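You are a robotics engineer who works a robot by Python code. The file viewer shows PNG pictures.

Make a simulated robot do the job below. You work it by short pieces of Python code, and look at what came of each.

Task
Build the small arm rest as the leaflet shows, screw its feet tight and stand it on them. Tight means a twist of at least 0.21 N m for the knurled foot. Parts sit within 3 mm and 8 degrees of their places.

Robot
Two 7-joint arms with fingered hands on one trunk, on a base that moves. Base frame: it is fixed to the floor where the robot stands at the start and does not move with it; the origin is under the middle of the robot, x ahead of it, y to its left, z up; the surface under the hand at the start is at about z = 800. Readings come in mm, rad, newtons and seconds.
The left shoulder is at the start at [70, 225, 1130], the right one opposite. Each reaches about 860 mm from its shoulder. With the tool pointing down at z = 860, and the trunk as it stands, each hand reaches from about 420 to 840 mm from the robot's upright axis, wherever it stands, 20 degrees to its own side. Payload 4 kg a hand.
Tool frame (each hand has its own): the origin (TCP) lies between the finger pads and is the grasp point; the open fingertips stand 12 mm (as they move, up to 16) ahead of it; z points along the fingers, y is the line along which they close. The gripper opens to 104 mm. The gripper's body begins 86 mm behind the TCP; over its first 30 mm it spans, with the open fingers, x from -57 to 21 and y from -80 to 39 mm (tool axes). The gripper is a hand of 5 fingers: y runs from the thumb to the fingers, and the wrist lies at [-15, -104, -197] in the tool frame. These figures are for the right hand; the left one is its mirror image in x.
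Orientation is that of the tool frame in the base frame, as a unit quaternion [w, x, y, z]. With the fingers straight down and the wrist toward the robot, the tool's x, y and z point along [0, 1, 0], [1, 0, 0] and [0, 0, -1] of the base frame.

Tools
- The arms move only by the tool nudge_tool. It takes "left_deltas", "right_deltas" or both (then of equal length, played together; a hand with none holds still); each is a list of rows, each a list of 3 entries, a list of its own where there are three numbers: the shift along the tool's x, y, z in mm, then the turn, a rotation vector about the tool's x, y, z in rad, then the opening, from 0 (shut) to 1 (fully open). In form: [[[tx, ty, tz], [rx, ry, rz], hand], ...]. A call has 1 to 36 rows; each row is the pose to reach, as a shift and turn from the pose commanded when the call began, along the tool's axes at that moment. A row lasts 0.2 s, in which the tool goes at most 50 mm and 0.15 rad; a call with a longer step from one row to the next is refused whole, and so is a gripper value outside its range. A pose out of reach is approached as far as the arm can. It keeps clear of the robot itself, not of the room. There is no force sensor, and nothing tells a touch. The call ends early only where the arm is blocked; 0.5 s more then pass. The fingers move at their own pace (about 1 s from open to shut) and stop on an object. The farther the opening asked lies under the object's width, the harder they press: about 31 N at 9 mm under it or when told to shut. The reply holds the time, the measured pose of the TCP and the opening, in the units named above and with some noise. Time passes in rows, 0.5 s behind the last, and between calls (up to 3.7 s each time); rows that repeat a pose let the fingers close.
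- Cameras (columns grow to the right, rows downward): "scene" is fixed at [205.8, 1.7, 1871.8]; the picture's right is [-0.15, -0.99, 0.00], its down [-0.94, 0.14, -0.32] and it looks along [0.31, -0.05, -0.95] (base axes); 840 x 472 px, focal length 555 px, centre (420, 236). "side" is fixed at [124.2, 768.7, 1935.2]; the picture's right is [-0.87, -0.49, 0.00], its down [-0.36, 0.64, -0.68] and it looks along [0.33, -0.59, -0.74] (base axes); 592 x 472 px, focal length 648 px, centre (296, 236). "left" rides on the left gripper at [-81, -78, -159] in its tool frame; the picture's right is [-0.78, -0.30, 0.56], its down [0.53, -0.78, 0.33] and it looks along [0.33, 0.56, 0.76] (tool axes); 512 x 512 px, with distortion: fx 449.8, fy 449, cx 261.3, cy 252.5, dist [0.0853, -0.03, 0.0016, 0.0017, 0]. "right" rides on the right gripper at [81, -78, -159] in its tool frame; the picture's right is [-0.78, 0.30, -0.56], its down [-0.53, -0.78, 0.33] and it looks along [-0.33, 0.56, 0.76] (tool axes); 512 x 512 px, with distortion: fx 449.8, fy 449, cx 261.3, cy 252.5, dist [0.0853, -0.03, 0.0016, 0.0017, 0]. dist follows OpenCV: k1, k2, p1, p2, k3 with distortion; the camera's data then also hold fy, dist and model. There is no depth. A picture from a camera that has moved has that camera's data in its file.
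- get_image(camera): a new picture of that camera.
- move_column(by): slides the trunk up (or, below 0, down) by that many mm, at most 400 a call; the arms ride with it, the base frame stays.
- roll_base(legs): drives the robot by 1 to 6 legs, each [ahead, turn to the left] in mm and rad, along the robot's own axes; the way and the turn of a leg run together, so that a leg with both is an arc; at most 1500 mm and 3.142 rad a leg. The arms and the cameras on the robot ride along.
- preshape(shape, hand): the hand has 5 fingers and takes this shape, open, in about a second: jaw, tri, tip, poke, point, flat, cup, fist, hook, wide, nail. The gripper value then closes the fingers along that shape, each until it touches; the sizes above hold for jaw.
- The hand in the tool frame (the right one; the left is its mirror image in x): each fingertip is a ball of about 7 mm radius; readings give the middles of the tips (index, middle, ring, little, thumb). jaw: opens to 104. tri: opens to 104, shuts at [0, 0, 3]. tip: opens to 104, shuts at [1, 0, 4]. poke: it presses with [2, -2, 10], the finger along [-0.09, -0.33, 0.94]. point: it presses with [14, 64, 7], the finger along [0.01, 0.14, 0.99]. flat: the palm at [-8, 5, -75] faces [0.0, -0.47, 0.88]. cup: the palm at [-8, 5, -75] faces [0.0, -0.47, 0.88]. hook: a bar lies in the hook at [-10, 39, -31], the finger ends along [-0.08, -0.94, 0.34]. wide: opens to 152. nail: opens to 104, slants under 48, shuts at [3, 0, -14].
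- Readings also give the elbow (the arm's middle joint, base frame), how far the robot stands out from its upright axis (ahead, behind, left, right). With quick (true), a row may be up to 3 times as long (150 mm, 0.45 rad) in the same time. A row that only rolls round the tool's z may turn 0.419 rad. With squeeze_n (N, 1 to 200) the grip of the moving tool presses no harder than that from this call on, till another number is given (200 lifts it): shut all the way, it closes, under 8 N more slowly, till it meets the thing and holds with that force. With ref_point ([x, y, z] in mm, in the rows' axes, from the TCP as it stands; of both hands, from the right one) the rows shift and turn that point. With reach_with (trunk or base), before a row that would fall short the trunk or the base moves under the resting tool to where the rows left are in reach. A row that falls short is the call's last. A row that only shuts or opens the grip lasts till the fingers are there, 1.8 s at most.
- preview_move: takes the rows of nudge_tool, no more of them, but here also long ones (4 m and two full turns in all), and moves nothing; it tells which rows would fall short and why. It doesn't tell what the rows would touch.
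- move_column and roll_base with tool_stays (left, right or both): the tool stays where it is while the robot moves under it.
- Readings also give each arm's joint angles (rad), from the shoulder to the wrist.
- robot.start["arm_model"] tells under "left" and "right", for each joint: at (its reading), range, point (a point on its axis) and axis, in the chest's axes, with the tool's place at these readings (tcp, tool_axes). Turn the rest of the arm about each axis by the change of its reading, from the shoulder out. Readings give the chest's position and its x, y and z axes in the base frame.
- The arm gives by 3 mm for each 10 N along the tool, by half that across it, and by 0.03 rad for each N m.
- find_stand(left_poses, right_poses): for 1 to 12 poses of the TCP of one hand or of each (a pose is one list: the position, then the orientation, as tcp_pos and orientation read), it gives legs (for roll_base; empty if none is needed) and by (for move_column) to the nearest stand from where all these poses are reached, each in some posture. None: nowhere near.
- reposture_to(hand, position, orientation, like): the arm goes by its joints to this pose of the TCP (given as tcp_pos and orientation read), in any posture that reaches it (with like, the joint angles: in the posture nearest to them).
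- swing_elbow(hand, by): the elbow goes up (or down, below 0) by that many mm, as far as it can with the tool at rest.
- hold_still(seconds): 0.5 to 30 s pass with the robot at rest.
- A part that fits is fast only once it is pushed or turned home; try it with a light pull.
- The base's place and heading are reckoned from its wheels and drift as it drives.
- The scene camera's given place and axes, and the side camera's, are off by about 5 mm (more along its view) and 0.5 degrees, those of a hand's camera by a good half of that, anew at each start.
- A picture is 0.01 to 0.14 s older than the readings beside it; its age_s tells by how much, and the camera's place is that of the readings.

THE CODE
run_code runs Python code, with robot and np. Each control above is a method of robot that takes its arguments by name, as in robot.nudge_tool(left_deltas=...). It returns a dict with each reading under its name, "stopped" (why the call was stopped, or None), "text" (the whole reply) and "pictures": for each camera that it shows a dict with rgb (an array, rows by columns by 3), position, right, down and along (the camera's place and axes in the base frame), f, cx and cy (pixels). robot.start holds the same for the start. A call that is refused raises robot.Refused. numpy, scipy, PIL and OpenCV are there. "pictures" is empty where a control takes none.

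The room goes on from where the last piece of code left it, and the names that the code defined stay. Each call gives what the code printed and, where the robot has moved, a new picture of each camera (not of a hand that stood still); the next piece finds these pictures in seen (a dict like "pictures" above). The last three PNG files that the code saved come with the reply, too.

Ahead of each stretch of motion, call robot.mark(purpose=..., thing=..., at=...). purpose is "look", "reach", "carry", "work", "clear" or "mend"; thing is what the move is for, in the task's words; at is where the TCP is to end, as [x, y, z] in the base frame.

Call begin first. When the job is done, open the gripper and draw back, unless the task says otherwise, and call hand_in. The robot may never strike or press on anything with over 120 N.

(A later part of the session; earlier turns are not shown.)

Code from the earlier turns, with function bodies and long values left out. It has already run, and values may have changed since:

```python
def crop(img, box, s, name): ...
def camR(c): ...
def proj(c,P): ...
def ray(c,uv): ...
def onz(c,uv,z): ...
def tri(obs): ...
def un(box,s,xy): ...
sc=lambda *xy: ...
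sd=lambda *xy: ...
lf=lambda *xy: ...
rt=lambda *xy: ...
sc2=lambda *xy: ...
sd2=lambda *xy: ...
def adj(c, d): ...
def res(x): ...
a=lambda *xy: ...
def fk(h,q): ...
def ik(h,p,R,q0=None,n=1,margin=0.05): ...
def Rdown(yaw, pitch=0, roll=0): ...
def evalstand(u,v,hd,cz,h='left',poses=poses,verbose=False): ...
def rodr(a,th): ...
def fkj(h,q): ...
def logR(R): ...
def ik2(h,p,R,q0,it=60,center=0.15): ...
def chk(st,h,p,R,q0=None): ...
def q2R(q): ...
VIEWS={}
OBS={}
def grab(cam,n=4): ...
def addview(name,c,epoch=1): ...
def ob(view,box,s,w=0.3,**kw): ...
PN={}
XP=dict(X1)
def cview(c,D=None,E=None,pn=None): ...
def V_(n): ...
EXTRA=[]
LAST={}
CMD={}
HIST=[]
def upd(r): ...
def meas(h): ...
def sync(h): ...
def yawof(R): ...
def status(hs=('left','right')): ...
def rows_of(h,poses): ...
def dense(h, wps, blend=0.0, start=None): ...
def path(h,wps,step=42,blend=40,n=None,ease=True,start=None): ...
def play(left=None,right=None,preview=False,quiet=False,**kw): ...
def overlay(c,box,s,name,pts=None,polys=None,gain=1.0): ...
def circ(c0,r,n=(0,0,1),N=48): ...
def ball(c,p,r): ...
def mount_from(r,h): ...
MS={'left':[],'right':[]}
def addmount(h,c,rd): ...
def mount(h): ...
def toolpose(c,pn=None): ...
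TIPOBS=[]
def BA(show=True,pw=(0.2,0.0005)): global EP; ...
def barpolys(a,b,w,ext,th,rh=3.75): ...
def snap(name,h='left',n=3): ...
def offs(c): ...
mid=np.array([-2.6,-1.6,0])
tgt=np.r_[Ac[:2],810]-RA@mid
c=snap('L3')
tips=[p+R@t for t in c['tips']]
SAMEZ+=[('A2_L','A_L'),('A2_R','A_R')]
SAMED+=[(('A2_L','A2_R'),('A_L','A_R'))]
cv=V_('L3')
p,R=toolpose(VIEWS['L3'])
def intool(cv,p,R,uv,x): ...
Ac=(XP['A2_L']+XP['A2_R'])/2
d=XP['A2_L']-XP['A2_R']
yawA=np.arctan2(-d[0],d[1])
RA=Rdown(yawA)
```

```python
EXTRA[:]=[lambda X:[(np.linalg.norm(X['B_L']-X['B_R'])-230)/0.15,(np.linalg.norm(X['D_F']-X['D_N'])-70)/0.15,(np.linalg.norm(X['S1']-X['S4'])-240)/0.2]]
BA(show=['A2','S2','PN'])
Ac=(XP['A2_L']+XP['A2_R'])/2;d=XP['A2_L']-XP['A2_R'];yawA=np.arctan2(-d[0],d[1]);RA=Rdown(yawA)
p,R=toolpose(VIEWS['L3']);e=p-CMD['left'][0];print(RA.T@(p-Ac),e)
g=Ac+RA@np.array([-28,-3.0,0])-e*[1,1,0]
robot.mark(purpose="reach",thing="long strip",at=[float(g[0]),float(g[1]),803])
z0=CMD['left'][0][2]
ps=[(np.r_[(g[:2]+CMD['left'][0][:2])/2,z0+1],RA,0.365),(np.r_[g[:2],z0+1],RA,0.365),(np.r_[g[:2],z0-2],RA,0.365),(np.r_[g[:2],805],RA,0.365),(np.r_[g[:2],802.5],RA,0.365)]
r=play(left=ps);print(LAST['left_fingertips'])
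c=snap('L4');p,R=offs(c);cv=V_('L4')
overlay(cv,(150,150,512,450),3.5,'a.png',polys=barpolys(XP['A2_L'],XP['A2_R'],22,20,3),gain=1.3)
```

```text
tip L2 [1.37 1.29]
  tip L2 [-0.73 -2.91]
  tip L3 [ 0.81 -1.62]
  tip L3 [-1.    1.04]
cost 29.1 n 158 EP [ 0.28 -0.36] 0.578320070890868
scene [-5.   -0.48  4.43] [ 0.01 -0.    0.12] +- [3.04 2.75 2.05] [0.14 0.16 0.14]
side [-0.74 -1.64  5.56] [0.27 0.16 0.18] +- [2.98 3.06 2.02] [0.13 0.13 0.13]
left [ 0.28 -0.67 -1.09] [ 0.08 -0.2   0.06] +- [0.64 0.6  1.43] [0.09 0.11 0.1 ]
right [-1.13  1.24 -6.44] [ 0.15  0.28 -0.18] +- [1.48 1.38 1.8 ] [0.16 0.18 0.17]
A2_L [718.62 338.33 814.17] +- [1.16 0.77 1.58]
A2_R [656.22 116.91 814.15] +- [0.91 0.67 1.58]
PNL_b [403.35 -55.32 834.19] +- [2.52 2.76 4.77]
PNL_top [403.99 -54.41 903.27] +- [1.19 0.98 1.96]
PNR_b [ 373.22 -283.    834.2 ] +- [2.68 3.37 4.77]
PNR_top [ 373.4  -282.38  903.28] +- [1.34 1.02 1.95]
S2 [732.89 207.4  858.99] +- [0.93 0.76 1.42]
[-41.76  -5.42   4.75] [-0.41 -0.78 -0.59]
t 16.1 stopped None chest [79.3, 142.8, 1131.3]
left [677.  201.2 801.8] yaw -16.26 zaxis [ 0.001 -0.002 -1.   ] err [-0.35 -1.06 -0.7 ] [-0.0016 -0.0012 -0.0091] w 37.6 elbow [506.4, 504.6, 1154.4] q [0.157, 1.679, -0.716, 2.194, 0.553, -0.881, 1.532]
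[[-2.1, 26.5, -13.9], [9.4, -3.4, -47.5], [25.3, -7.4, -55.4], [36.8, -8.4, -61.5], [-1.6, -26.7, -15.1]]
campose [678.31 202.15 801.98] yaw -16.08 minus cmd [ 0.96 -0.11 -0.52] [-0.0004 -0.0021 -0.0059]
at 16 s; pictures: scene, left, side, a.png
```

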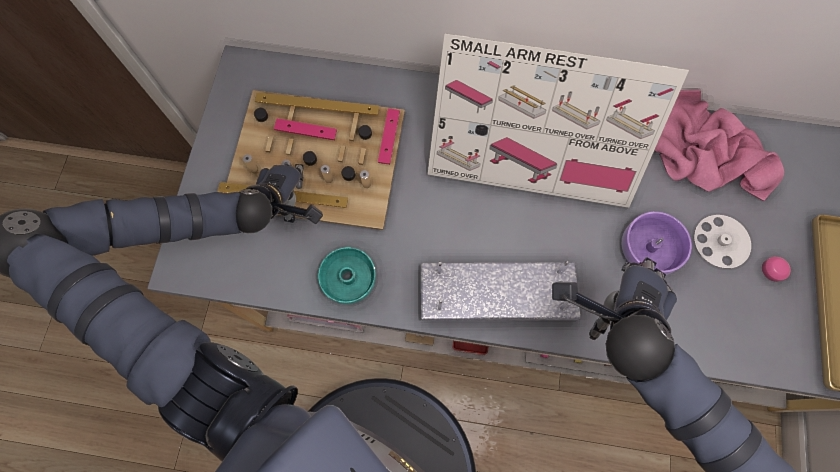

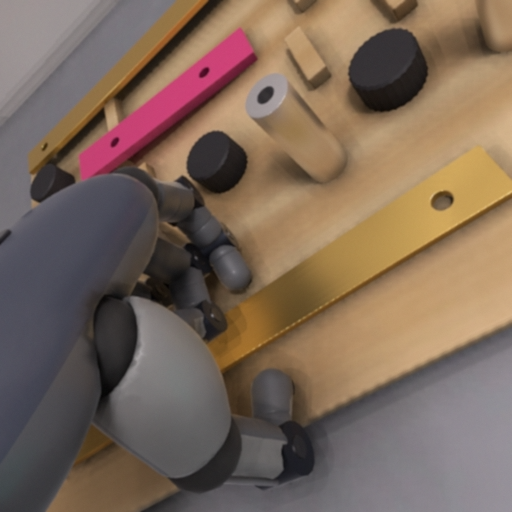

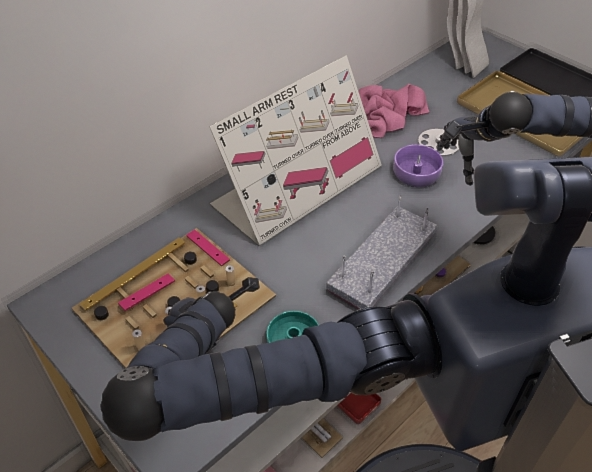

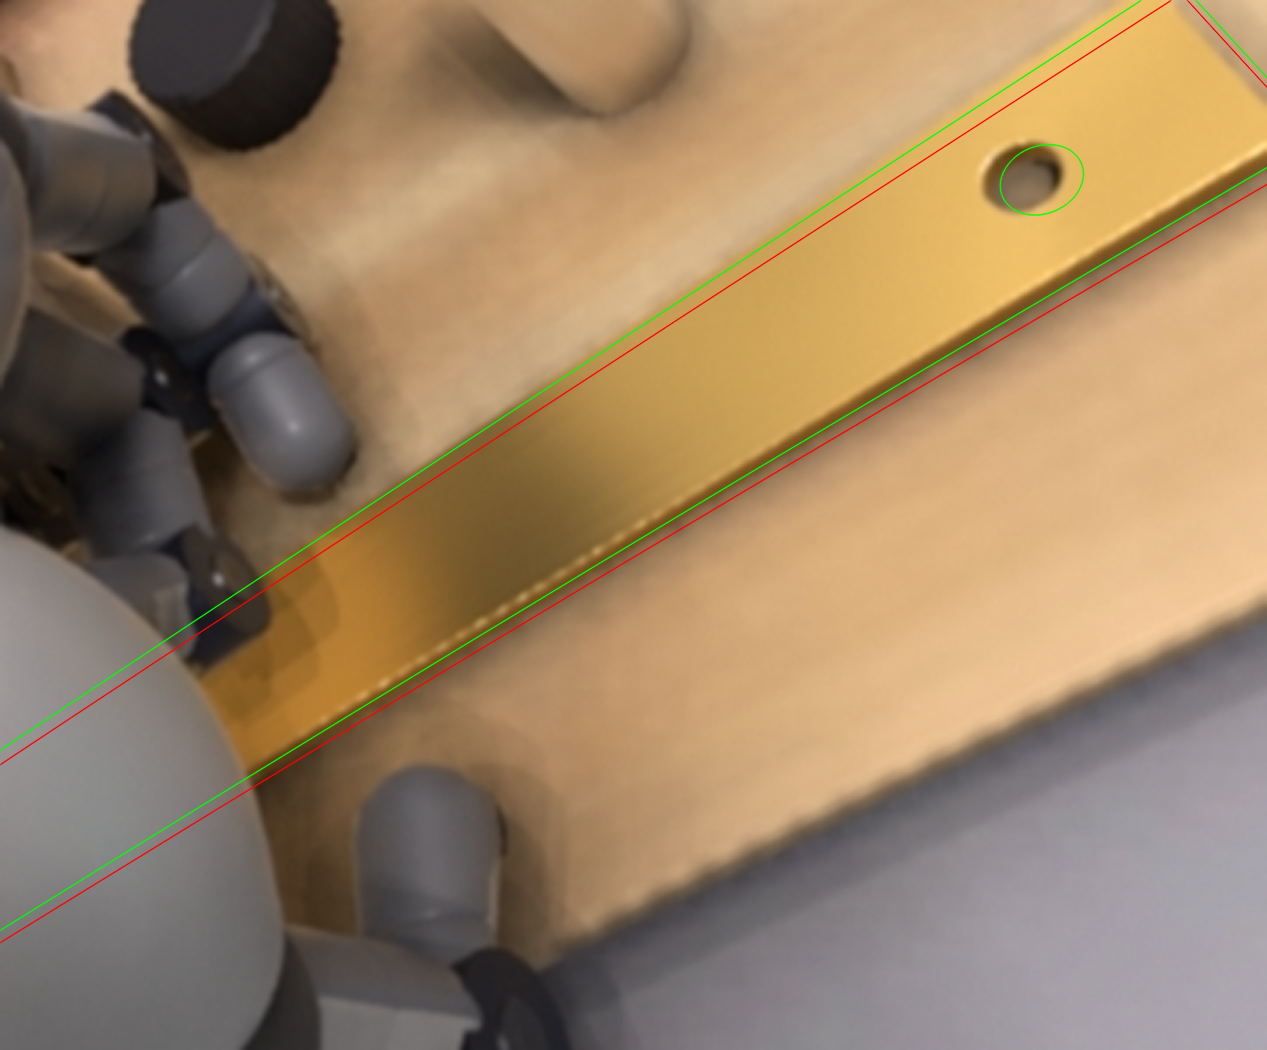

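```python
ob('L4',(150,150),3.5,0.3,A2_R=(1022.5,177))
overlay(V_('L4'),(20,20,320,200),5,'a.png',pts=XP)
overlay(V_('L4'),(300,0,512,160),5,'b.png',pts=XP)
for hst in HIST: print(hst['time_s'],hst['left_tcp_pos'],hst['left_orientation'],hst['left_joint angles'],hst['chest position'],hst['chest axes'])
def fkbase(h,rd):
    x,R,P,J=fkj(h,rd[h+'_joint angles']);C=np.array(rd['chest axes']).T;return C@x+np.array(rd['chest position']),C@R
for hst,n in zip(HIST,['L1','L2','L3','L4']):
    p,R=fkbase('left',hst);p2,R2=toolpose(VIEWS[n]);p3=np.array(hst['left_tcp_pos']);R3=q2R(hst['left_orientation'])
    print(n,'fk-read',p-p3,1000*logR(R@R3.T),'cam-read',p2-p3,1000*logR(R2@R3.T),'cam-fk',p2-p,1000*logR(R2@R.T))
```

```text
9.6 [641.3, 48.8, 1008.2] [0.0, 0.911, 0.412, 0.0] [0.841, 1.059, -0.405, 2.185, 1.059, -1.719, 0.731] [80.1, 142.1, 1129.5] [[0.75, -0.6615, -0.0001], [0.6615, 0.75, -0.0001], [0.0001, 0.0, 1.0]]
13.4 [668.5, 186.7, 898.7] [0.002, 0.8, 0.6, 0.0] [0.269, 1.847, -0.559, 2.313, 0.888, -0.965, 1.414] [79.2, 142.5, 1131.3] [[0.7498, -0.6616, -0.0002], [0.6616, 0.7498, 0.0001], [0.0001, -0.0002, 1.0]]
14.6 [671.5, 189.4, 809.1] [0.001, 0.8, 0.6, 0.0] [0.171, 1.644, -0.682, 2.22, 0.576, -0.951, 1.506] [79.0, 142.7, 1131.3] [[0.7499, -0.6615, 0.0], [0.6615, 0.7499, 0.0001], [0.0, 0.0, 1.0]]
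16.1 [677.0, 201.2, 801.8] [0.001, 0.8, 0.6, 0.0] [0.157, 1.679, -0.716, 2.194, 0.553, -0.881, 1.532] [79.3, 142.8, 1131.3] [[0.7499, -0.6616, -0.0002], [0.6616, 0.7499, -0.0002], [0.0002, 0.0, 1.0]]
L1 fk-read [ 0.32 -0.23 -0.78] [ 0.2  -0.08 -0.83] cam-read [-0.42 -1.4  -0.68] [ 0.8   0.71 -3.37] cam-fk [-0.74 -1.18  0.1 ] [ 0.6   0.79 -2.53]
L2 fk-read [-0.76  1.63  1.44] [-0.14  1.28  3.43] cam-read [-0.39  0.98  0.38] [1.09 0.39 1.2 ] cam-fk [ 0.37 -0.65 -1.06] [ 1.23 -0.89 -2.23]
L3 fk-read [-1.07  1.04  0.61] [1.1  1.17 3.84] cam-read [-0.95 -0.74  0.27] [-1.58  0.68  1.69] cam-fk [ 0.11 -1.78 -0.34] [-2.67 -0.49 -2.15]
L4 fk-read [-0.34  1.99  0.73] [1.1  0.93 2.86] cam-read [1.31 0.95 0.18] [ 1.17 -0.87  3.23] cam-fk [ 1.65 -1.04 -0.56] [ 0.08 -1.8   0.36]
at 16 s; pictures: a.png, b.png
```

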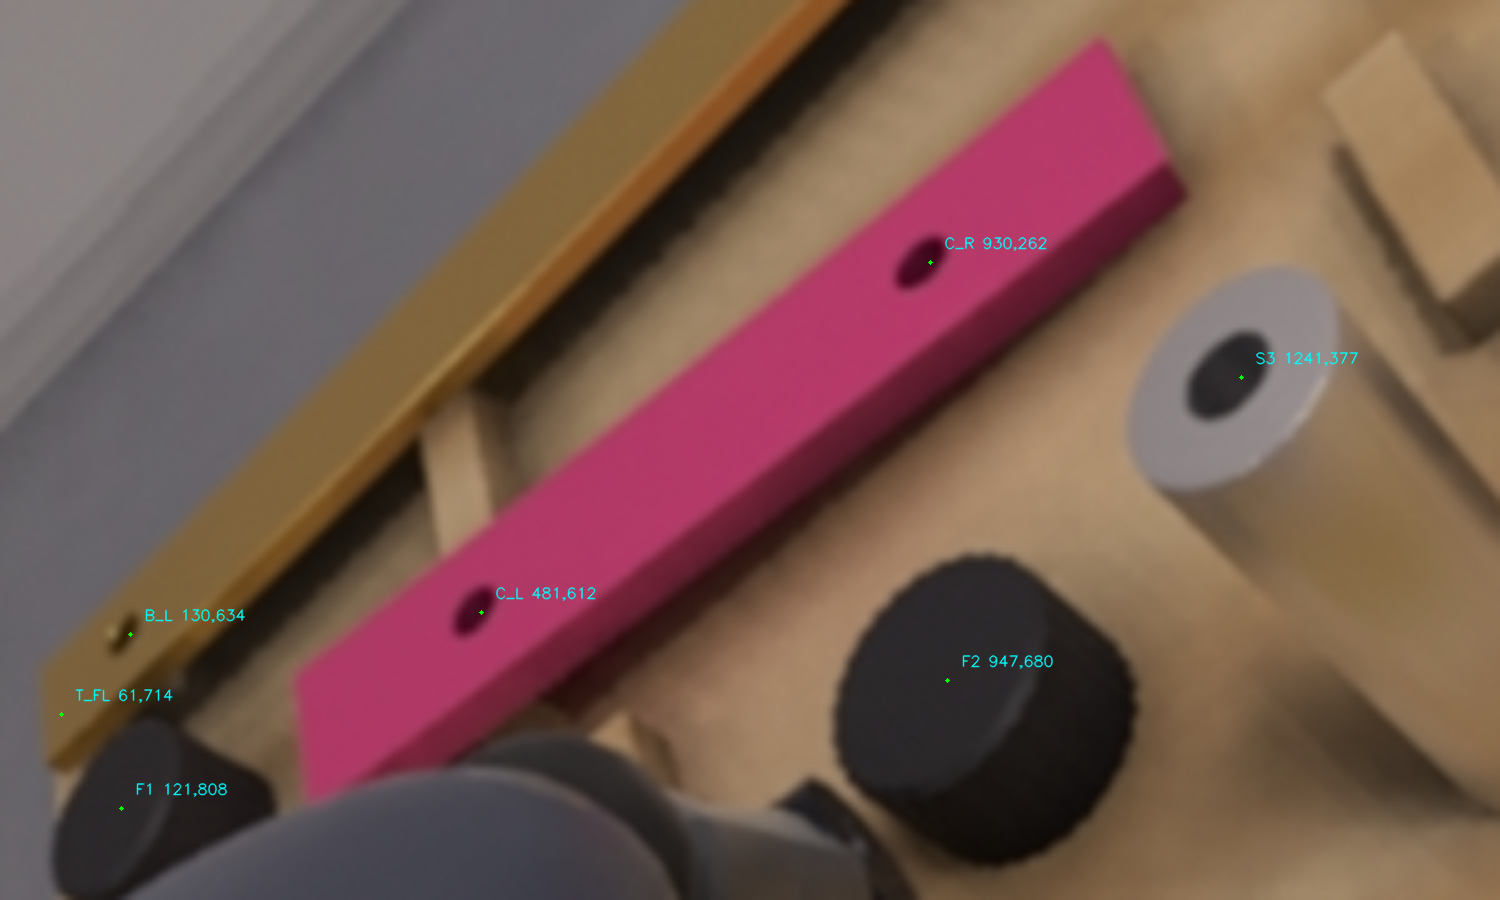

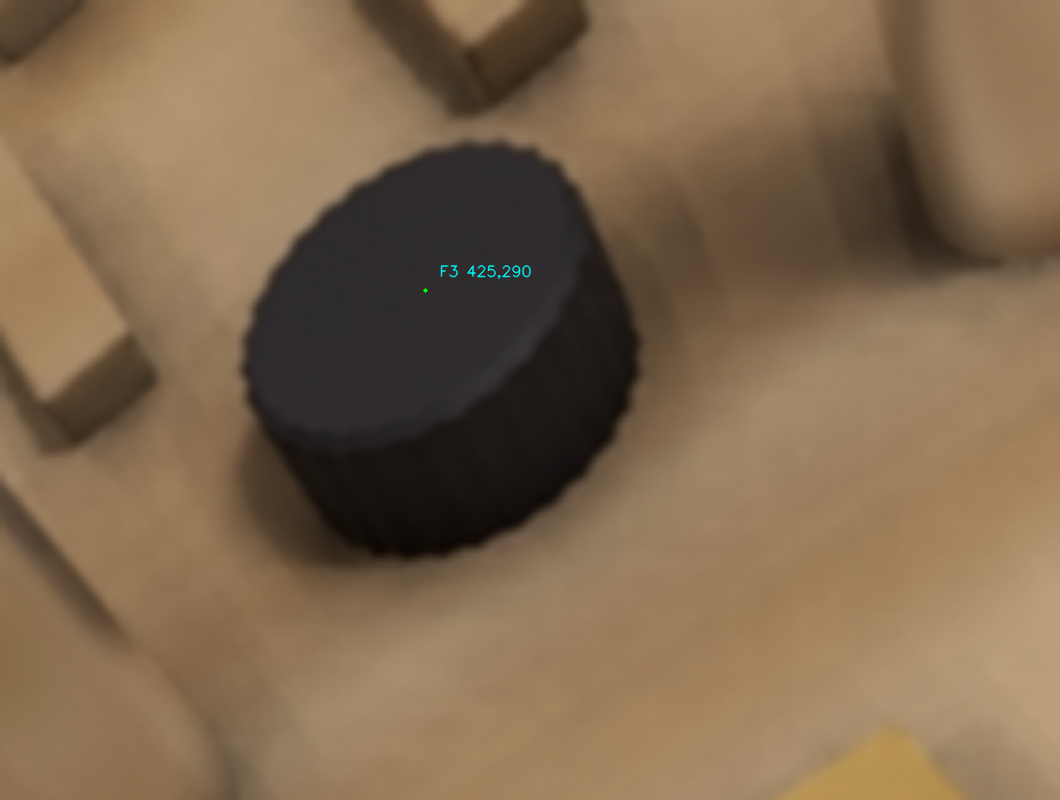

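```python
ob('L4',(20,20),5,0.3,B_L=(122,635),C_L=(474,611),C_R=(921,262),S3=(1227,375));ob('L4',(20,20),5,0.7,F2=(940,679),F1=(112,810));ob('L4',(300,0),5,0.7,F3=(414,289))
RD={'left0':robot.start,'right0':robot.start,'L1':HIST[0],'R1':HIST[0],'L2':HIST[1],'L3':HIST[2],'L4':HIST[3]}
for n in RD:
    c=VIEWS[n]
    if 'given' not in c: c['given']=(np.array(c['position'],float),camR(c))
    c['rd']=RD[n]
MOUNT={h:mount(h) for h in MS}
def mount(h): return MOUNT[h]
def setsrc(c,src):
    h=c['cam'];t,M=mount(h)
    if src=='given': pos,R=c['given']
    else:
        if src=='read': p,Rt=np.array(c['rd'][h+'_tcp_pos']),q2R(c['rd'][h+'_orientation'])
        elif src=='fk': p,Rt=fkbase(h,c['rd'])
        pos=p+Rt@t;R=M@Rt.T
    c['position']=pos;c['right'],c['down'],c['along']=R
import io,contextlib
for src in('given','read','fk'):
    for n in RD:setsrc(VIEWS[n],src)
    for pw in((0.3,0.001),):
        f=io.StringIO()
        with contextlib.redirect_stdout(f): BA(show=['A2_R','PNL_top'],pw=pw)
        print(src,pw,[l for l in f.getvalue().split('\n') if l.startswith(('cost','left','A2','PNL'))])
        for n in RD: print('   ',n,PN[n][:3],1000*PN[n][3:])
```

```text
given (0.3, 0.001) ['cost 36.5 n 174 EP [ 0.24 -0.52] 0.5903404270666314', 'left [ 0.65 -0.65 -0.95] [ 0.07 -0.22  0.07] +- [0.64 0.63 1.6 ] [0.1  0.11 0.11]', 'A2_R [656.85 117.11 813.54] +- [1.01 0.72 1.63]', 'PNL_top [404.02 -54.35 903.1 ] +- [1.28 1.06 2.03]']
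    left0 [ 0.08 -0.03  0.12] [-0.17 -0.42  0.54]
    right0 [-0.1   0.02  0.04] [-0.2  -0.13  0.04]
    L1 [0.08 0.1  0.04] [ 0.15 -0.27  0.19]
    R1 [ 0.04 -0.04 -0.03] [-0.09 -0.02  0.1 ]
    L2 [ 0.07 -0.12  0.11] [-0.14  0.1   0.01]
    L3 [ 0.32  0.3  -0.18] [ 0.86 -0.32 -0.04]
    L4 [-0.78 -0.23 -0.09] [-0.44  0.55 -0.68]
read (0.3, 0.001) ['cost 35.2 n 174 EP [0.37 0.01] 0.45831500148007714', 'left [ 0.15 -0.56  1.43] [ 0.07 -0.1   0.03] +- [0.63 0.64 1.66] [0.1  0.11 0.11]', 'A2_R [658.2  117.4  811.64] +- [1.02 0.73 1.66]', 'PNL_top [405.71 -55.12 901.  ] +- [1.3  1.04 2.04]']
    left0 [0.   0.02 0.05] [ 0.17 -0.33  0.28]
    right0 [-0.03 -0.03  0.04] [-0.37 -0.4  -0.05]
    L1 [-0.01 -0.21 -0.07] [-0.93  0.32 -2.5 ]
    R1 [ 0.04  0.05 -0.05] [0.21 0.01 0.21]
    L2 [0.07 0.33 0.08] [0.83 0.12 0.96]
    L3 [-0.33 -0.47 -0.1 ] [-0.07  0.22 -0.2 ]
    L4 [0.2  0.26 0.05] [ 0.16 -0.15  0.6 ]
fk (0.3, 0.001) ['cost 29.9 n 174 EP [-0.41  1.1 ] 0.5498035591258865', 'left [ 0.8  -1.34  1.5 ] [ 0.01 -0.09  0.21] +- [0.64 0.65 1.58] [0.1  0.11 0.12]', 'A2_R [658.03 117.81 811.63] +- [0.98 0.73 1.61]', 'PNL_top [405.67 -54.85 900.59] +- [1.26 1.04 1.99]']
    left0 [ 0.02  0.01 -0.11] [0.   0.58 0.55]
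    right0 [-0.05  0.    0.02] [-0.19 -0.02 -0.04]
    L1 [-0.02  0.08  0.1 ] [-0.06 -0.21  0.18]
    R1 [ 0.04 -0.01 -0.02] [-0.03 -0.05  0.19]
    L2 [ 0.08  0.02 -0.05] [0.23 0.25 0.31]
    L3 [ 0.04 -0.21 -0.03] [ 0.03 -0.31 -1.16]
    L4 [ 0.02 -0.25  0.05] [-0.36 -0.21 -0.17]
at 16 s; pictures: none, as the robot has not moved
```

```python
def fused(h,rd,given=None):
    t,M=mount(h);L=[(fkbase(h,rd),0.5),((np.array(rd[h+'_tcp_pos']),q2R(rd[h+'_orientation'])),0.25)]
    if given is not None:
        u,_,v=np.linalg.svd(given[1]);R=(u@v).T@M;L.append(((given[0]-R@t,R),0.25))
    W=sum(w for _,w in L);p=sum(x[0]*w for x,w in L)/W;u,_,v=np.linalg.svd(sum(x[1]*w for x,w in L));return p,u@v
def setfused(c):
    h=c['cam'];t,M=mount(h);p,Rt=fused(h,c['rd'],c['given']);c['position']=p+Rt@t;c['right'],c['down'],c['along']=M@Rt.T
for n in RD:setfused(VIEWS[n])
def snap(name,h='left',n=3):
    c=addview(name,grab(h,n));c['given']=(np.array(c['position'],float),camR(c));c['rd']=HIST[-1];c['tips']=np.array(LAST[h+'_fingertips']);c['cmd']=CMD[h];setfused(c);return c
BA(show=['A2_R','PNL_top'],pw=(0.35,0.001))
for n in('L3','L4'):
    p,R=toolpose(VIEWS[n]);print(n,p-VIEWS[n]['cmd'][0],1000*logR(R@VIEWS[n]['cmd'][1].T),PN[n][:3],1000*PN[n][3:])
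p0,R0=CMD['left']
r=play(left=[(p0-[0,0,3],R0,0.365)]);print(LAST['left_fingertips'])
c=snap('L5');offs(c);overlay(V_('L5'),(150,150,512,450),3.5,'a.png',polys=barpolys(XP['A2_L'],XP['A2_R'],22,20,3),gain=1.3)
```

```text
tip L2 [1.22 1.4 ]
  tip L2 [-0.6  -1.81]
  tip L3 [ 0.66 -1.55]
  tip L3 [-0.84  2.16]
cost 26.7 n 174 EP [-0.01  0.22] 0.5629917850469025
scene [-4.47 -1.89  5.35] [-0.03 -0.04  0.05] +- [3.01 2.83 2.16] [0.15 0.15 0.15]
side [-0.82 -1.79  6.52] [0.25 0.12 0.12] +- [3.02 3.08 2.05] [0.13 0.13 0.13]
left [ 0.46 -0.87  0.16] [-0.01 -0.15  0.11] +- [0.63 0.64 1.61] [0.1  0.11 0.11]
right [-1.23  0.75 -4.98] [ 0.16  0.17 -0.18] +- [1.53 1.39 1.84] [0.16 0.17 0.18]
A2_R [657.29 117.84 812.77] +- [1.   0.72 1.63]
PNL_top [404.96 -54.45 901.84] +- [1.28 1.05 2.01]
L3 [-0.55  0.05 -0.53] [-1.44 -0.45 -1.24] [ 0.04 -0.05 -0.1 ] [ 0.31 -0.21 -0.4 ]
L4 [-0.19  0.17 -0.29] [-0.75 -0.96 -6.87] [-0.13 -0.03  0.03] [-0.1  -0.    0.12]
t 16.5 stopped None chest [78.9, 142.8, 1131.4]
left [677.9 201.9 801.8] yaw -16.26 zaxis [ 0.004 -0.002 -1.   ] err [ 0.55 -0.36  2.3 ] [-0.002  -0.004  -0.0091] w 37.9 elbow [507.0, 501.7, 1152.6] q [0.157, 1.674, -0.717, 2.19, 0.545, -0.881, 1.536]
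[[-2.1, 26.5, -13.9], [9.4, -3.4, -47.5], [25.3, -7.4, -55.4], [36.8, -8.4, -61.5], [-1.6, -26.7, -15.1]]
campose [678.18 202.21 801.63] yaw -16.12 minus cmd [ 0.83 -0.06  2.13] [-0.0022 -0.0044 -0.0066]
at 16 s; pictures: scene, side, a.png
```

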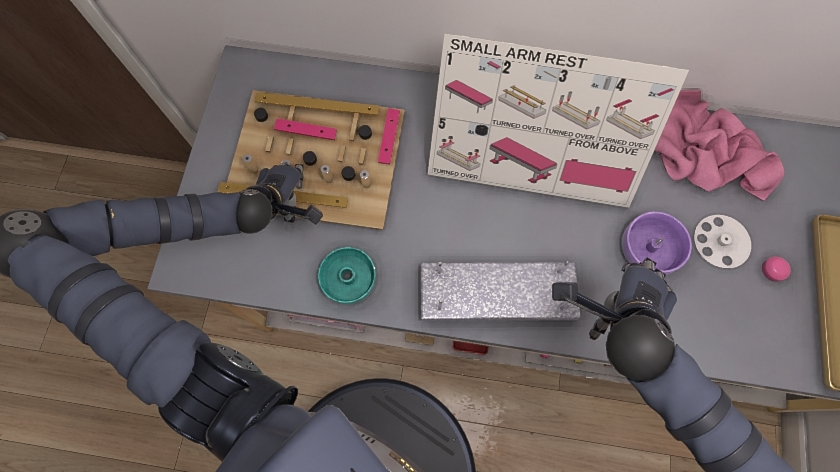

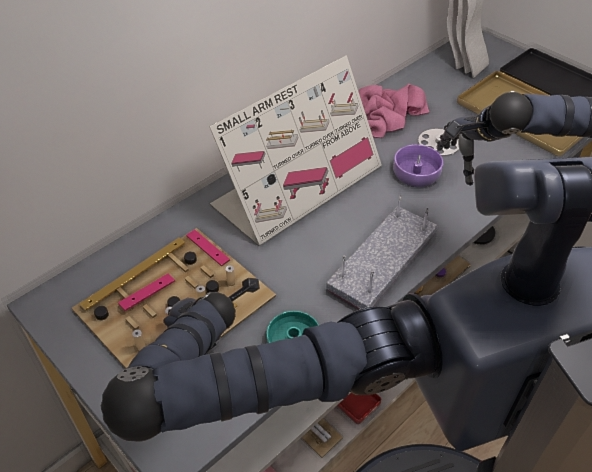

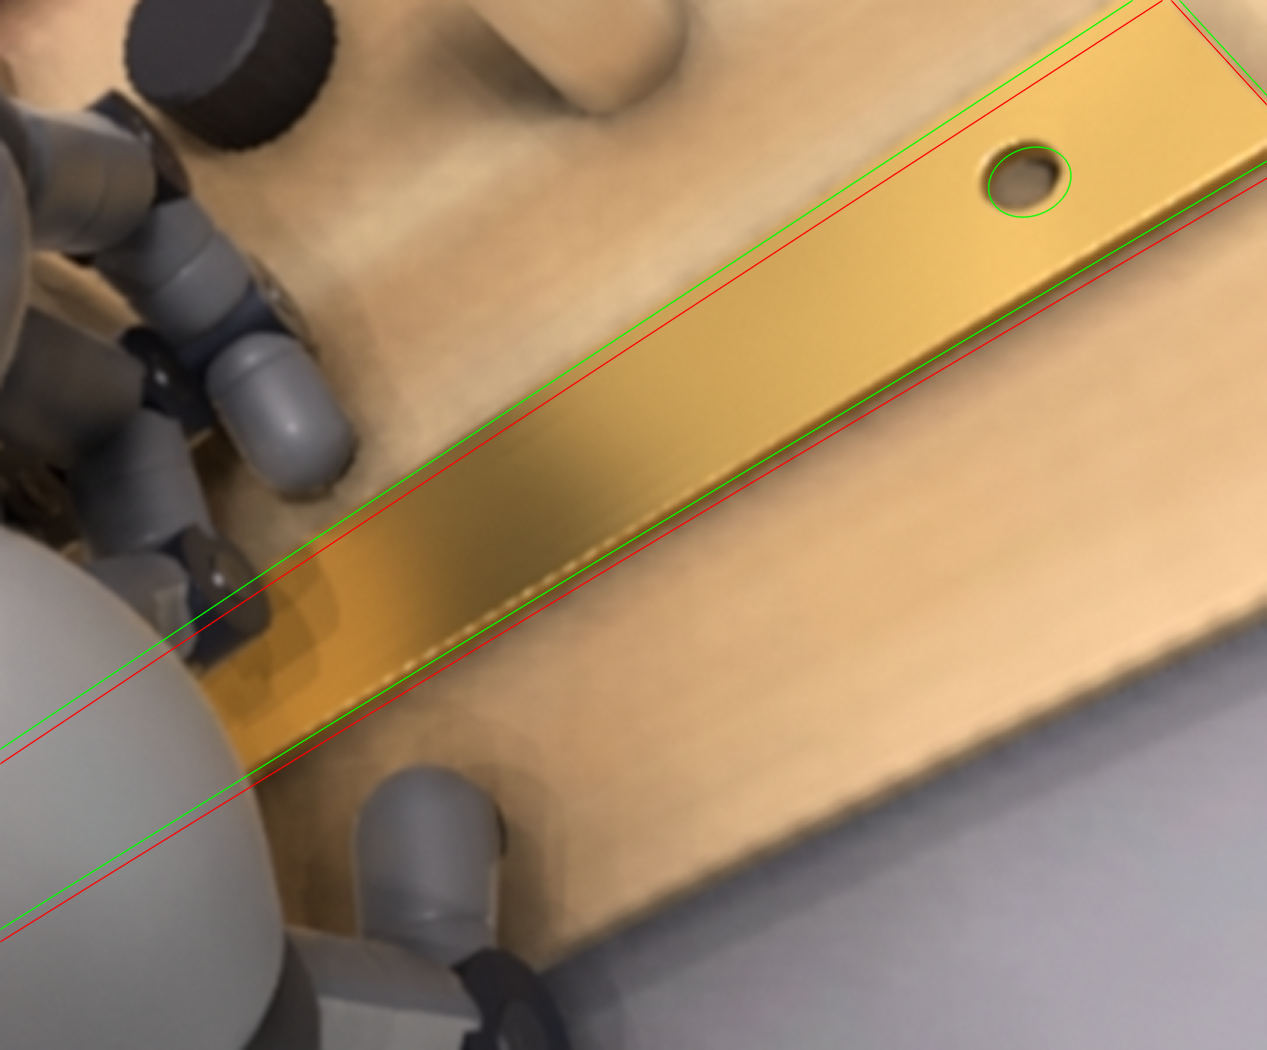

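```python
p0,R0=CMD['left'];p1=p0+[0,0,1.5]
r=play(left=[(p1,R0,0.365),(p1,R0,0.0),(p1,R0,0.0)],squeeze_n=5);print(LAST['left_fingertips'])
c=snap('L6');offs(c);overlay(V_('L6'),(150,130,512,450),3.5,'a.png',polys=barpolys(XP['A2_L'],XP['A2_R'],22,20,3),gain=1.3)
```

```text
t 17.5 stopped None chest [79.1, 142.7, 1131.3]
left [677.6 201.8 801.9] yaw -16.26 zaxis [ 0.002 -0.003 -1.   ] err [ 0.25 -0.46  0.9 ] [-0.0032 -0.0024 -0.0091] w 23.6 elbow [507.0, 501.7, 1152.6] q [0.157, 1.674, -0.717, 2.192, 0.548, -0.881, 1.534]
[[-3.4, 17.0, -13.5], [9.4, -3.4, -47.5], [25.3, -7.4, -55.4], [36.8, -8.4, -61.5], [-2.0, -19.5, -15.3]]
campose [676.89 201.9  801.42] yaw -16.16 minus cmd [-0.45 -0.36  0.42] [-0.0029 -0.0015 -0.0074]
at 17 s; pictures: scene, left, side, a.png
```

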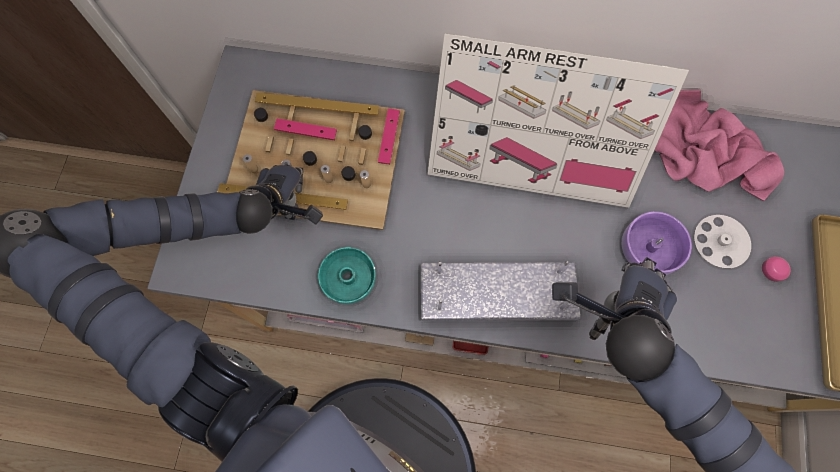

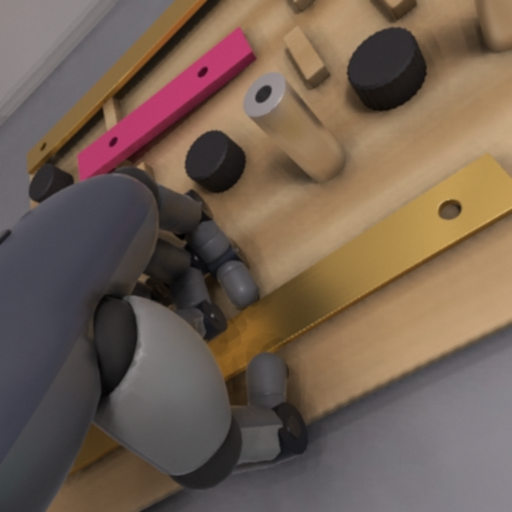

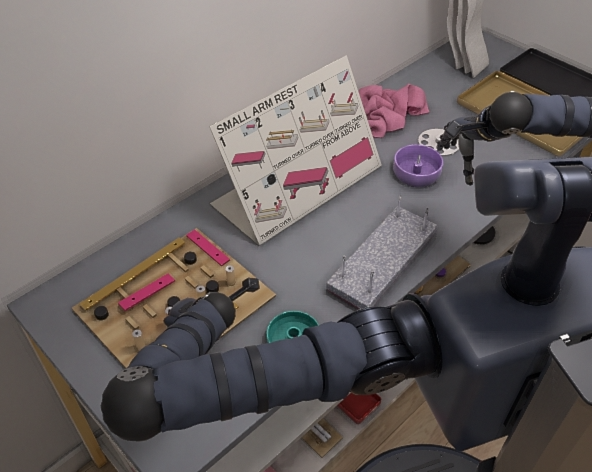

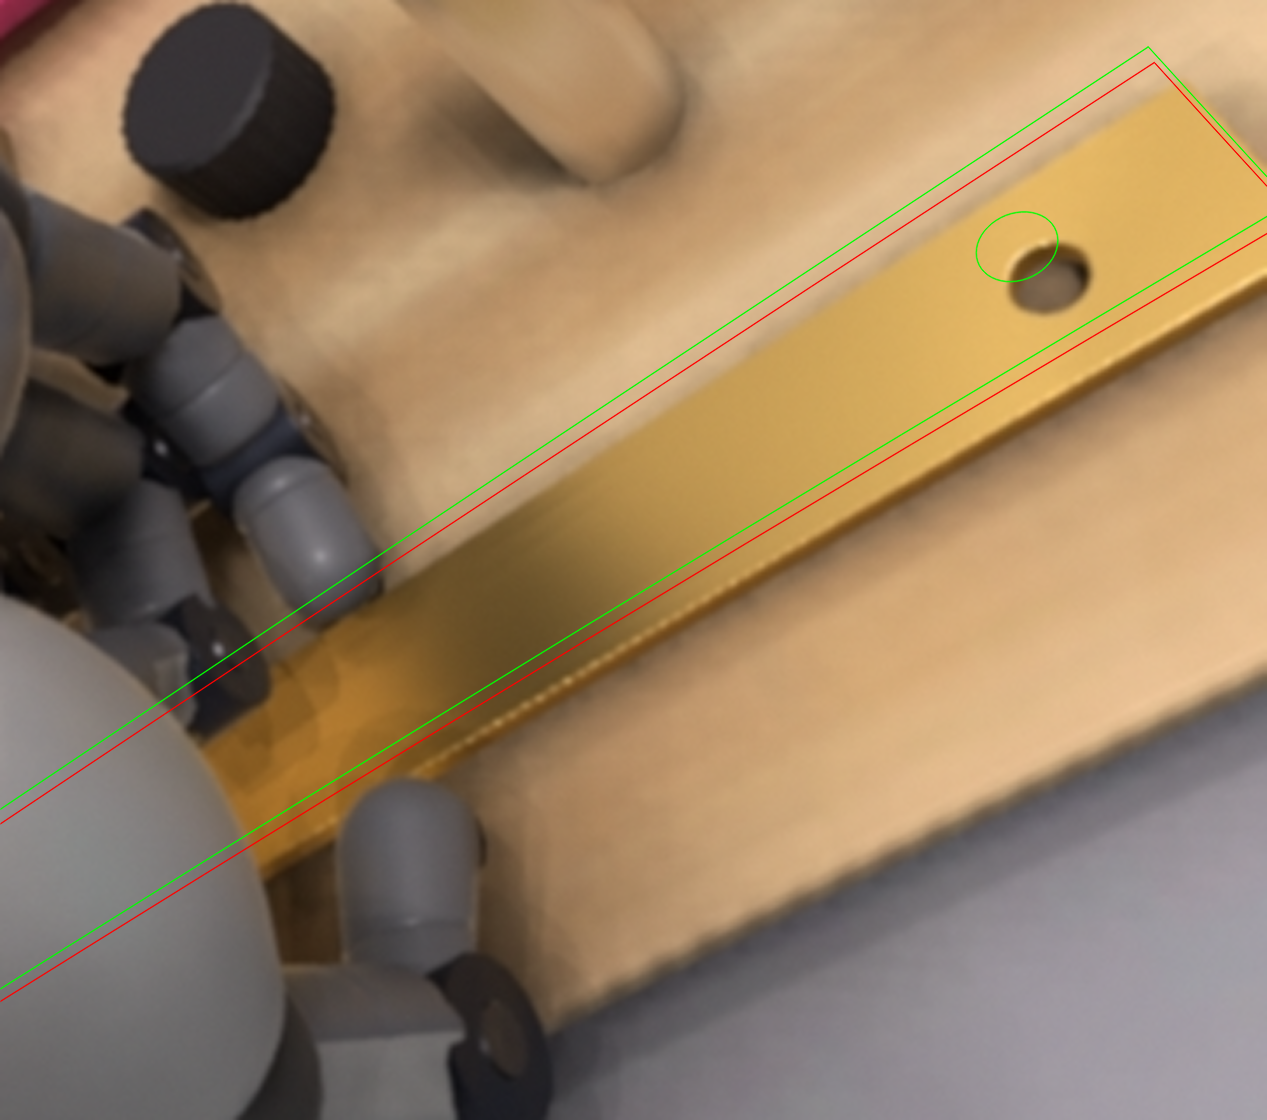

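```python
robot.mark(purpose="carry",thing="long strip",at=[385,-195,830])
p0,R0=CMD['left']
r=play(left=[(p0+[0,0,3],R0,0.0),(p0+[0,0,10],R0,0.0),(p0+[0,0,18],R0,0.0)],squeeze_n=12);print(LAST['left_fingertips'])
c=snap('L7');offs(c);overlay(V_('L7'),(150,130,512,450),3.5,'a.png',gain=1.3)
crop(grab('scene',2)['rgb'],(205,160,385,240),7,'b.png')
```

```text
t 18.6 stopped None chest [79.3, 142.8, 1131.3]
left [676.3 201.3 818.6] yaw -16.26 zaxis [ 0.002 -0.003 -1.   ] err [-1.05 -0.96 -0.4 ] [-0.0032 -0.0024 -0.0091] w 16.3 elbow [503.7, 505.2, 1168.7] q [0.175, 1.723, -0.7, 2.22, 0.604, -0.881, 1.522]
[[-3.3, 14.9, -13.3], [8.7, -4.1, -52.4], [25.2, -7.9, -59.7], [36.2, -8.4, -65.5], [-2.7, -18.5, -14.2]]
campose [676.55 202.25 819.65] yaw -16.18 minus cmd [-0.8  -0.02  0.65] [-0.0021 -0.0021 -0.0076]
at 19 s; pictures: scene, left, side, a.png, b.png
```

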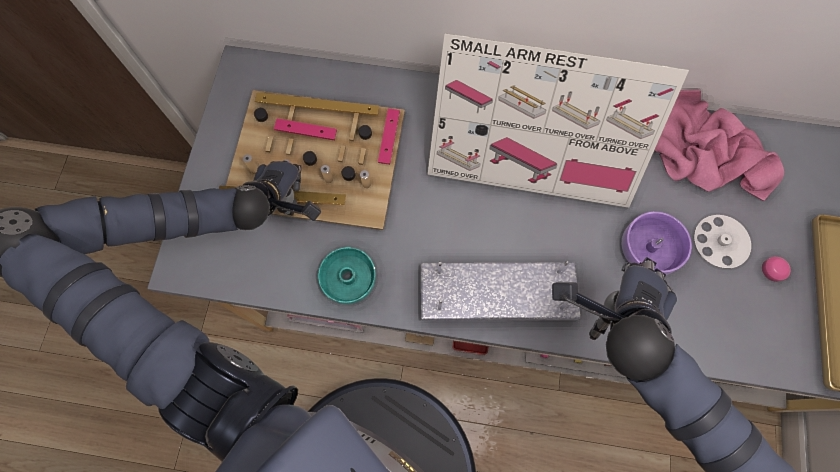

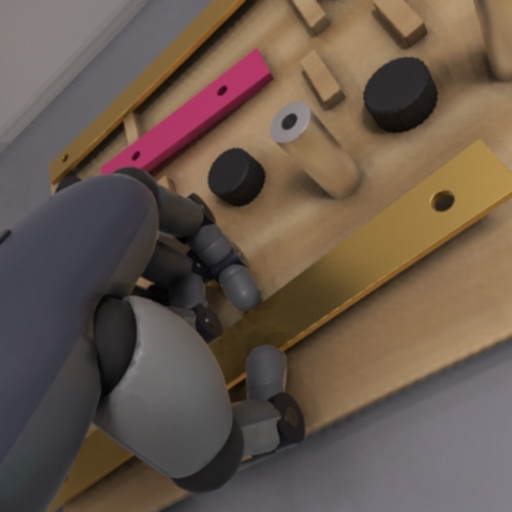

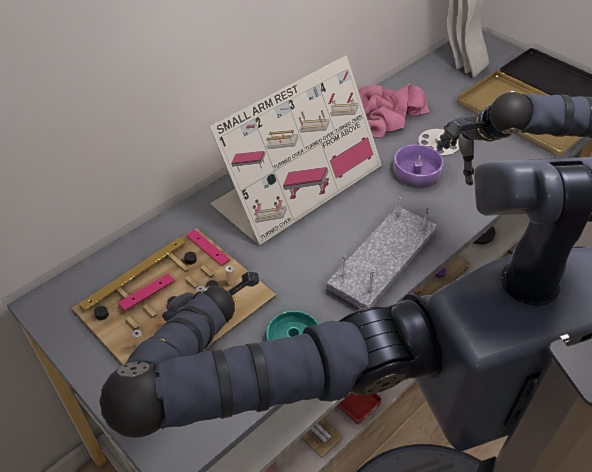

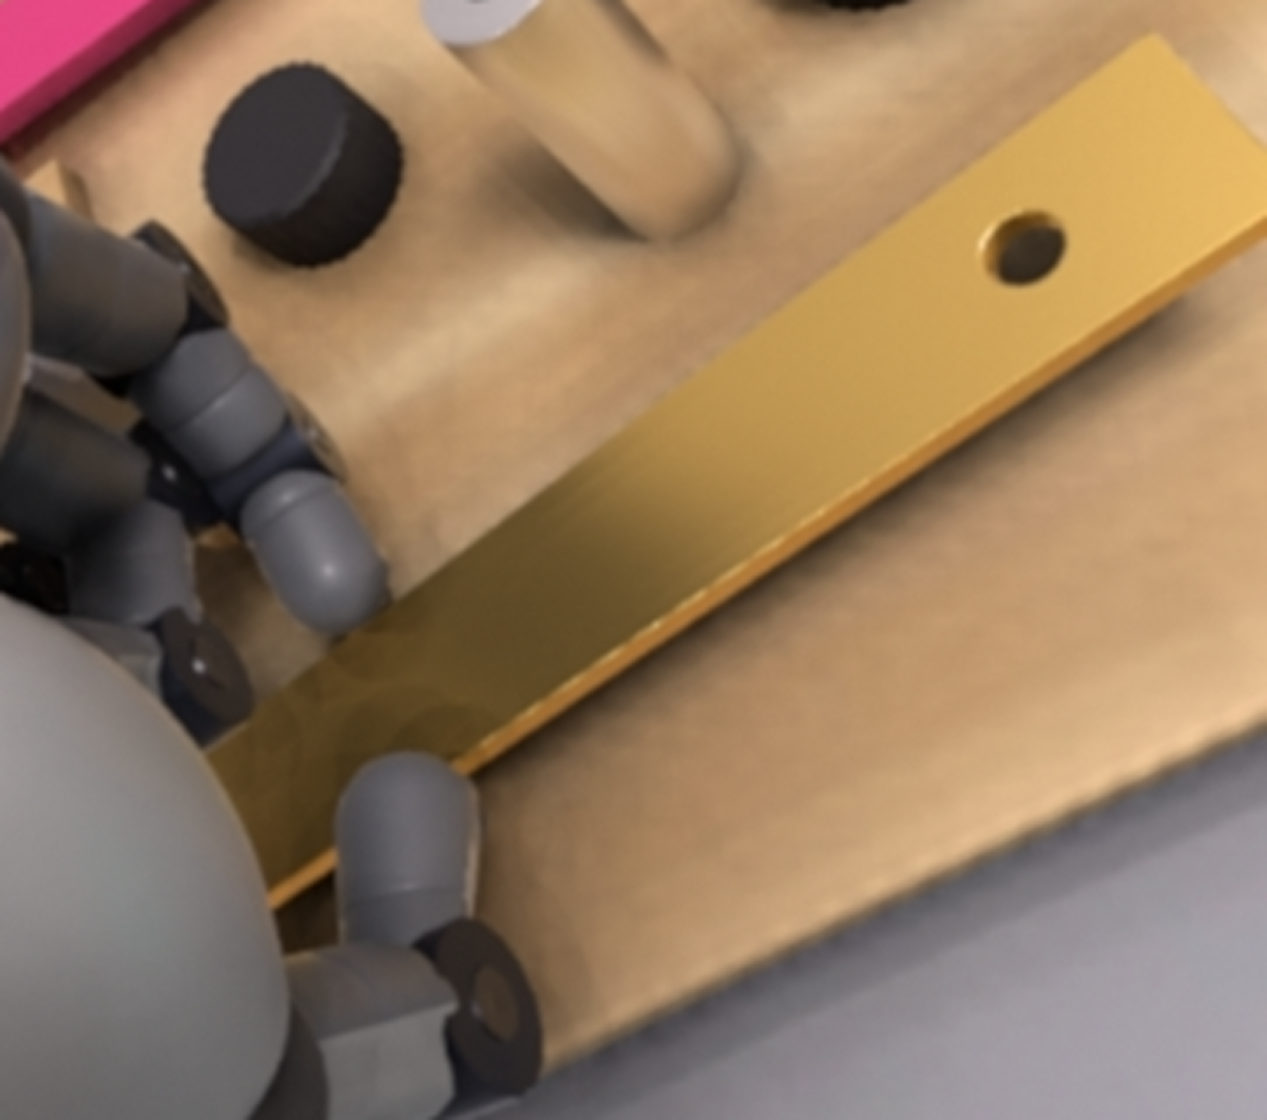

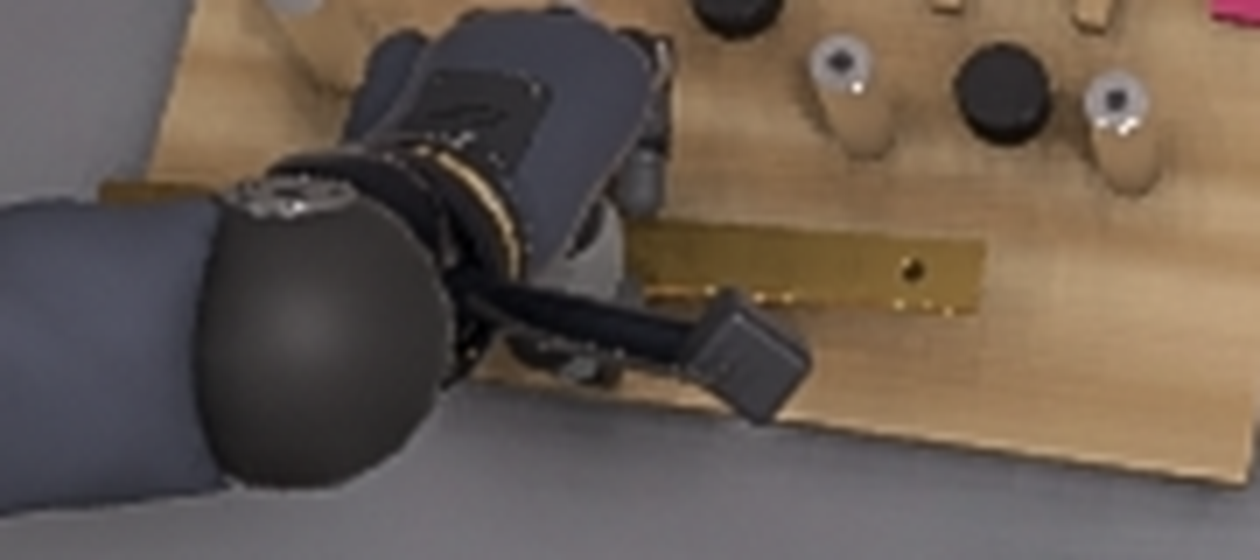

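```python
from scipy.ndimage import map_coordinates, gaussian_filter1d
def samp(img,uv):
    return np.stack([map_coordinates(img[...,k],[uv[...,1]-0.5,uv[...,0]-0.5],order=3,mode='nearest',prefilter=True) for k in range(3)],-1)
def handmask(c):
    # what the own hand covers, found from its dull colour
    im=np.asarray(c['rgb'],float);s=im.max(2)-im.min(2);return s
overlay(V_('L7'),(20,400,180,512),8,'a.png',gain=1.6)
cv=V_('L7');p,R=toolpose(VIEWS['L7'])
for nm,uv in dict(holeR=(441.7,200.3),cornerFR=(480,139.5)).items():
    o,d=ray(cv,uv);o=R.T@(o-p);d=R.T@d
    print(nm,[o+d*(z-o[2])/d[2] for z in(-5,-10,-15)])
```

```text
holeR [array([-86.77,   7.83,  -5.  ]), array([-86.61,   5.03, -10.  ]), array([-86.45,   2.22, -15.  ])]
cornerFR [array([-108.34,   20.59,   -5.  ]), array([-107.48,   17.38,  -10.  ]), array([-106.62,   14.16,  -15.  ])]
at 19 s; pictures: a.png
```

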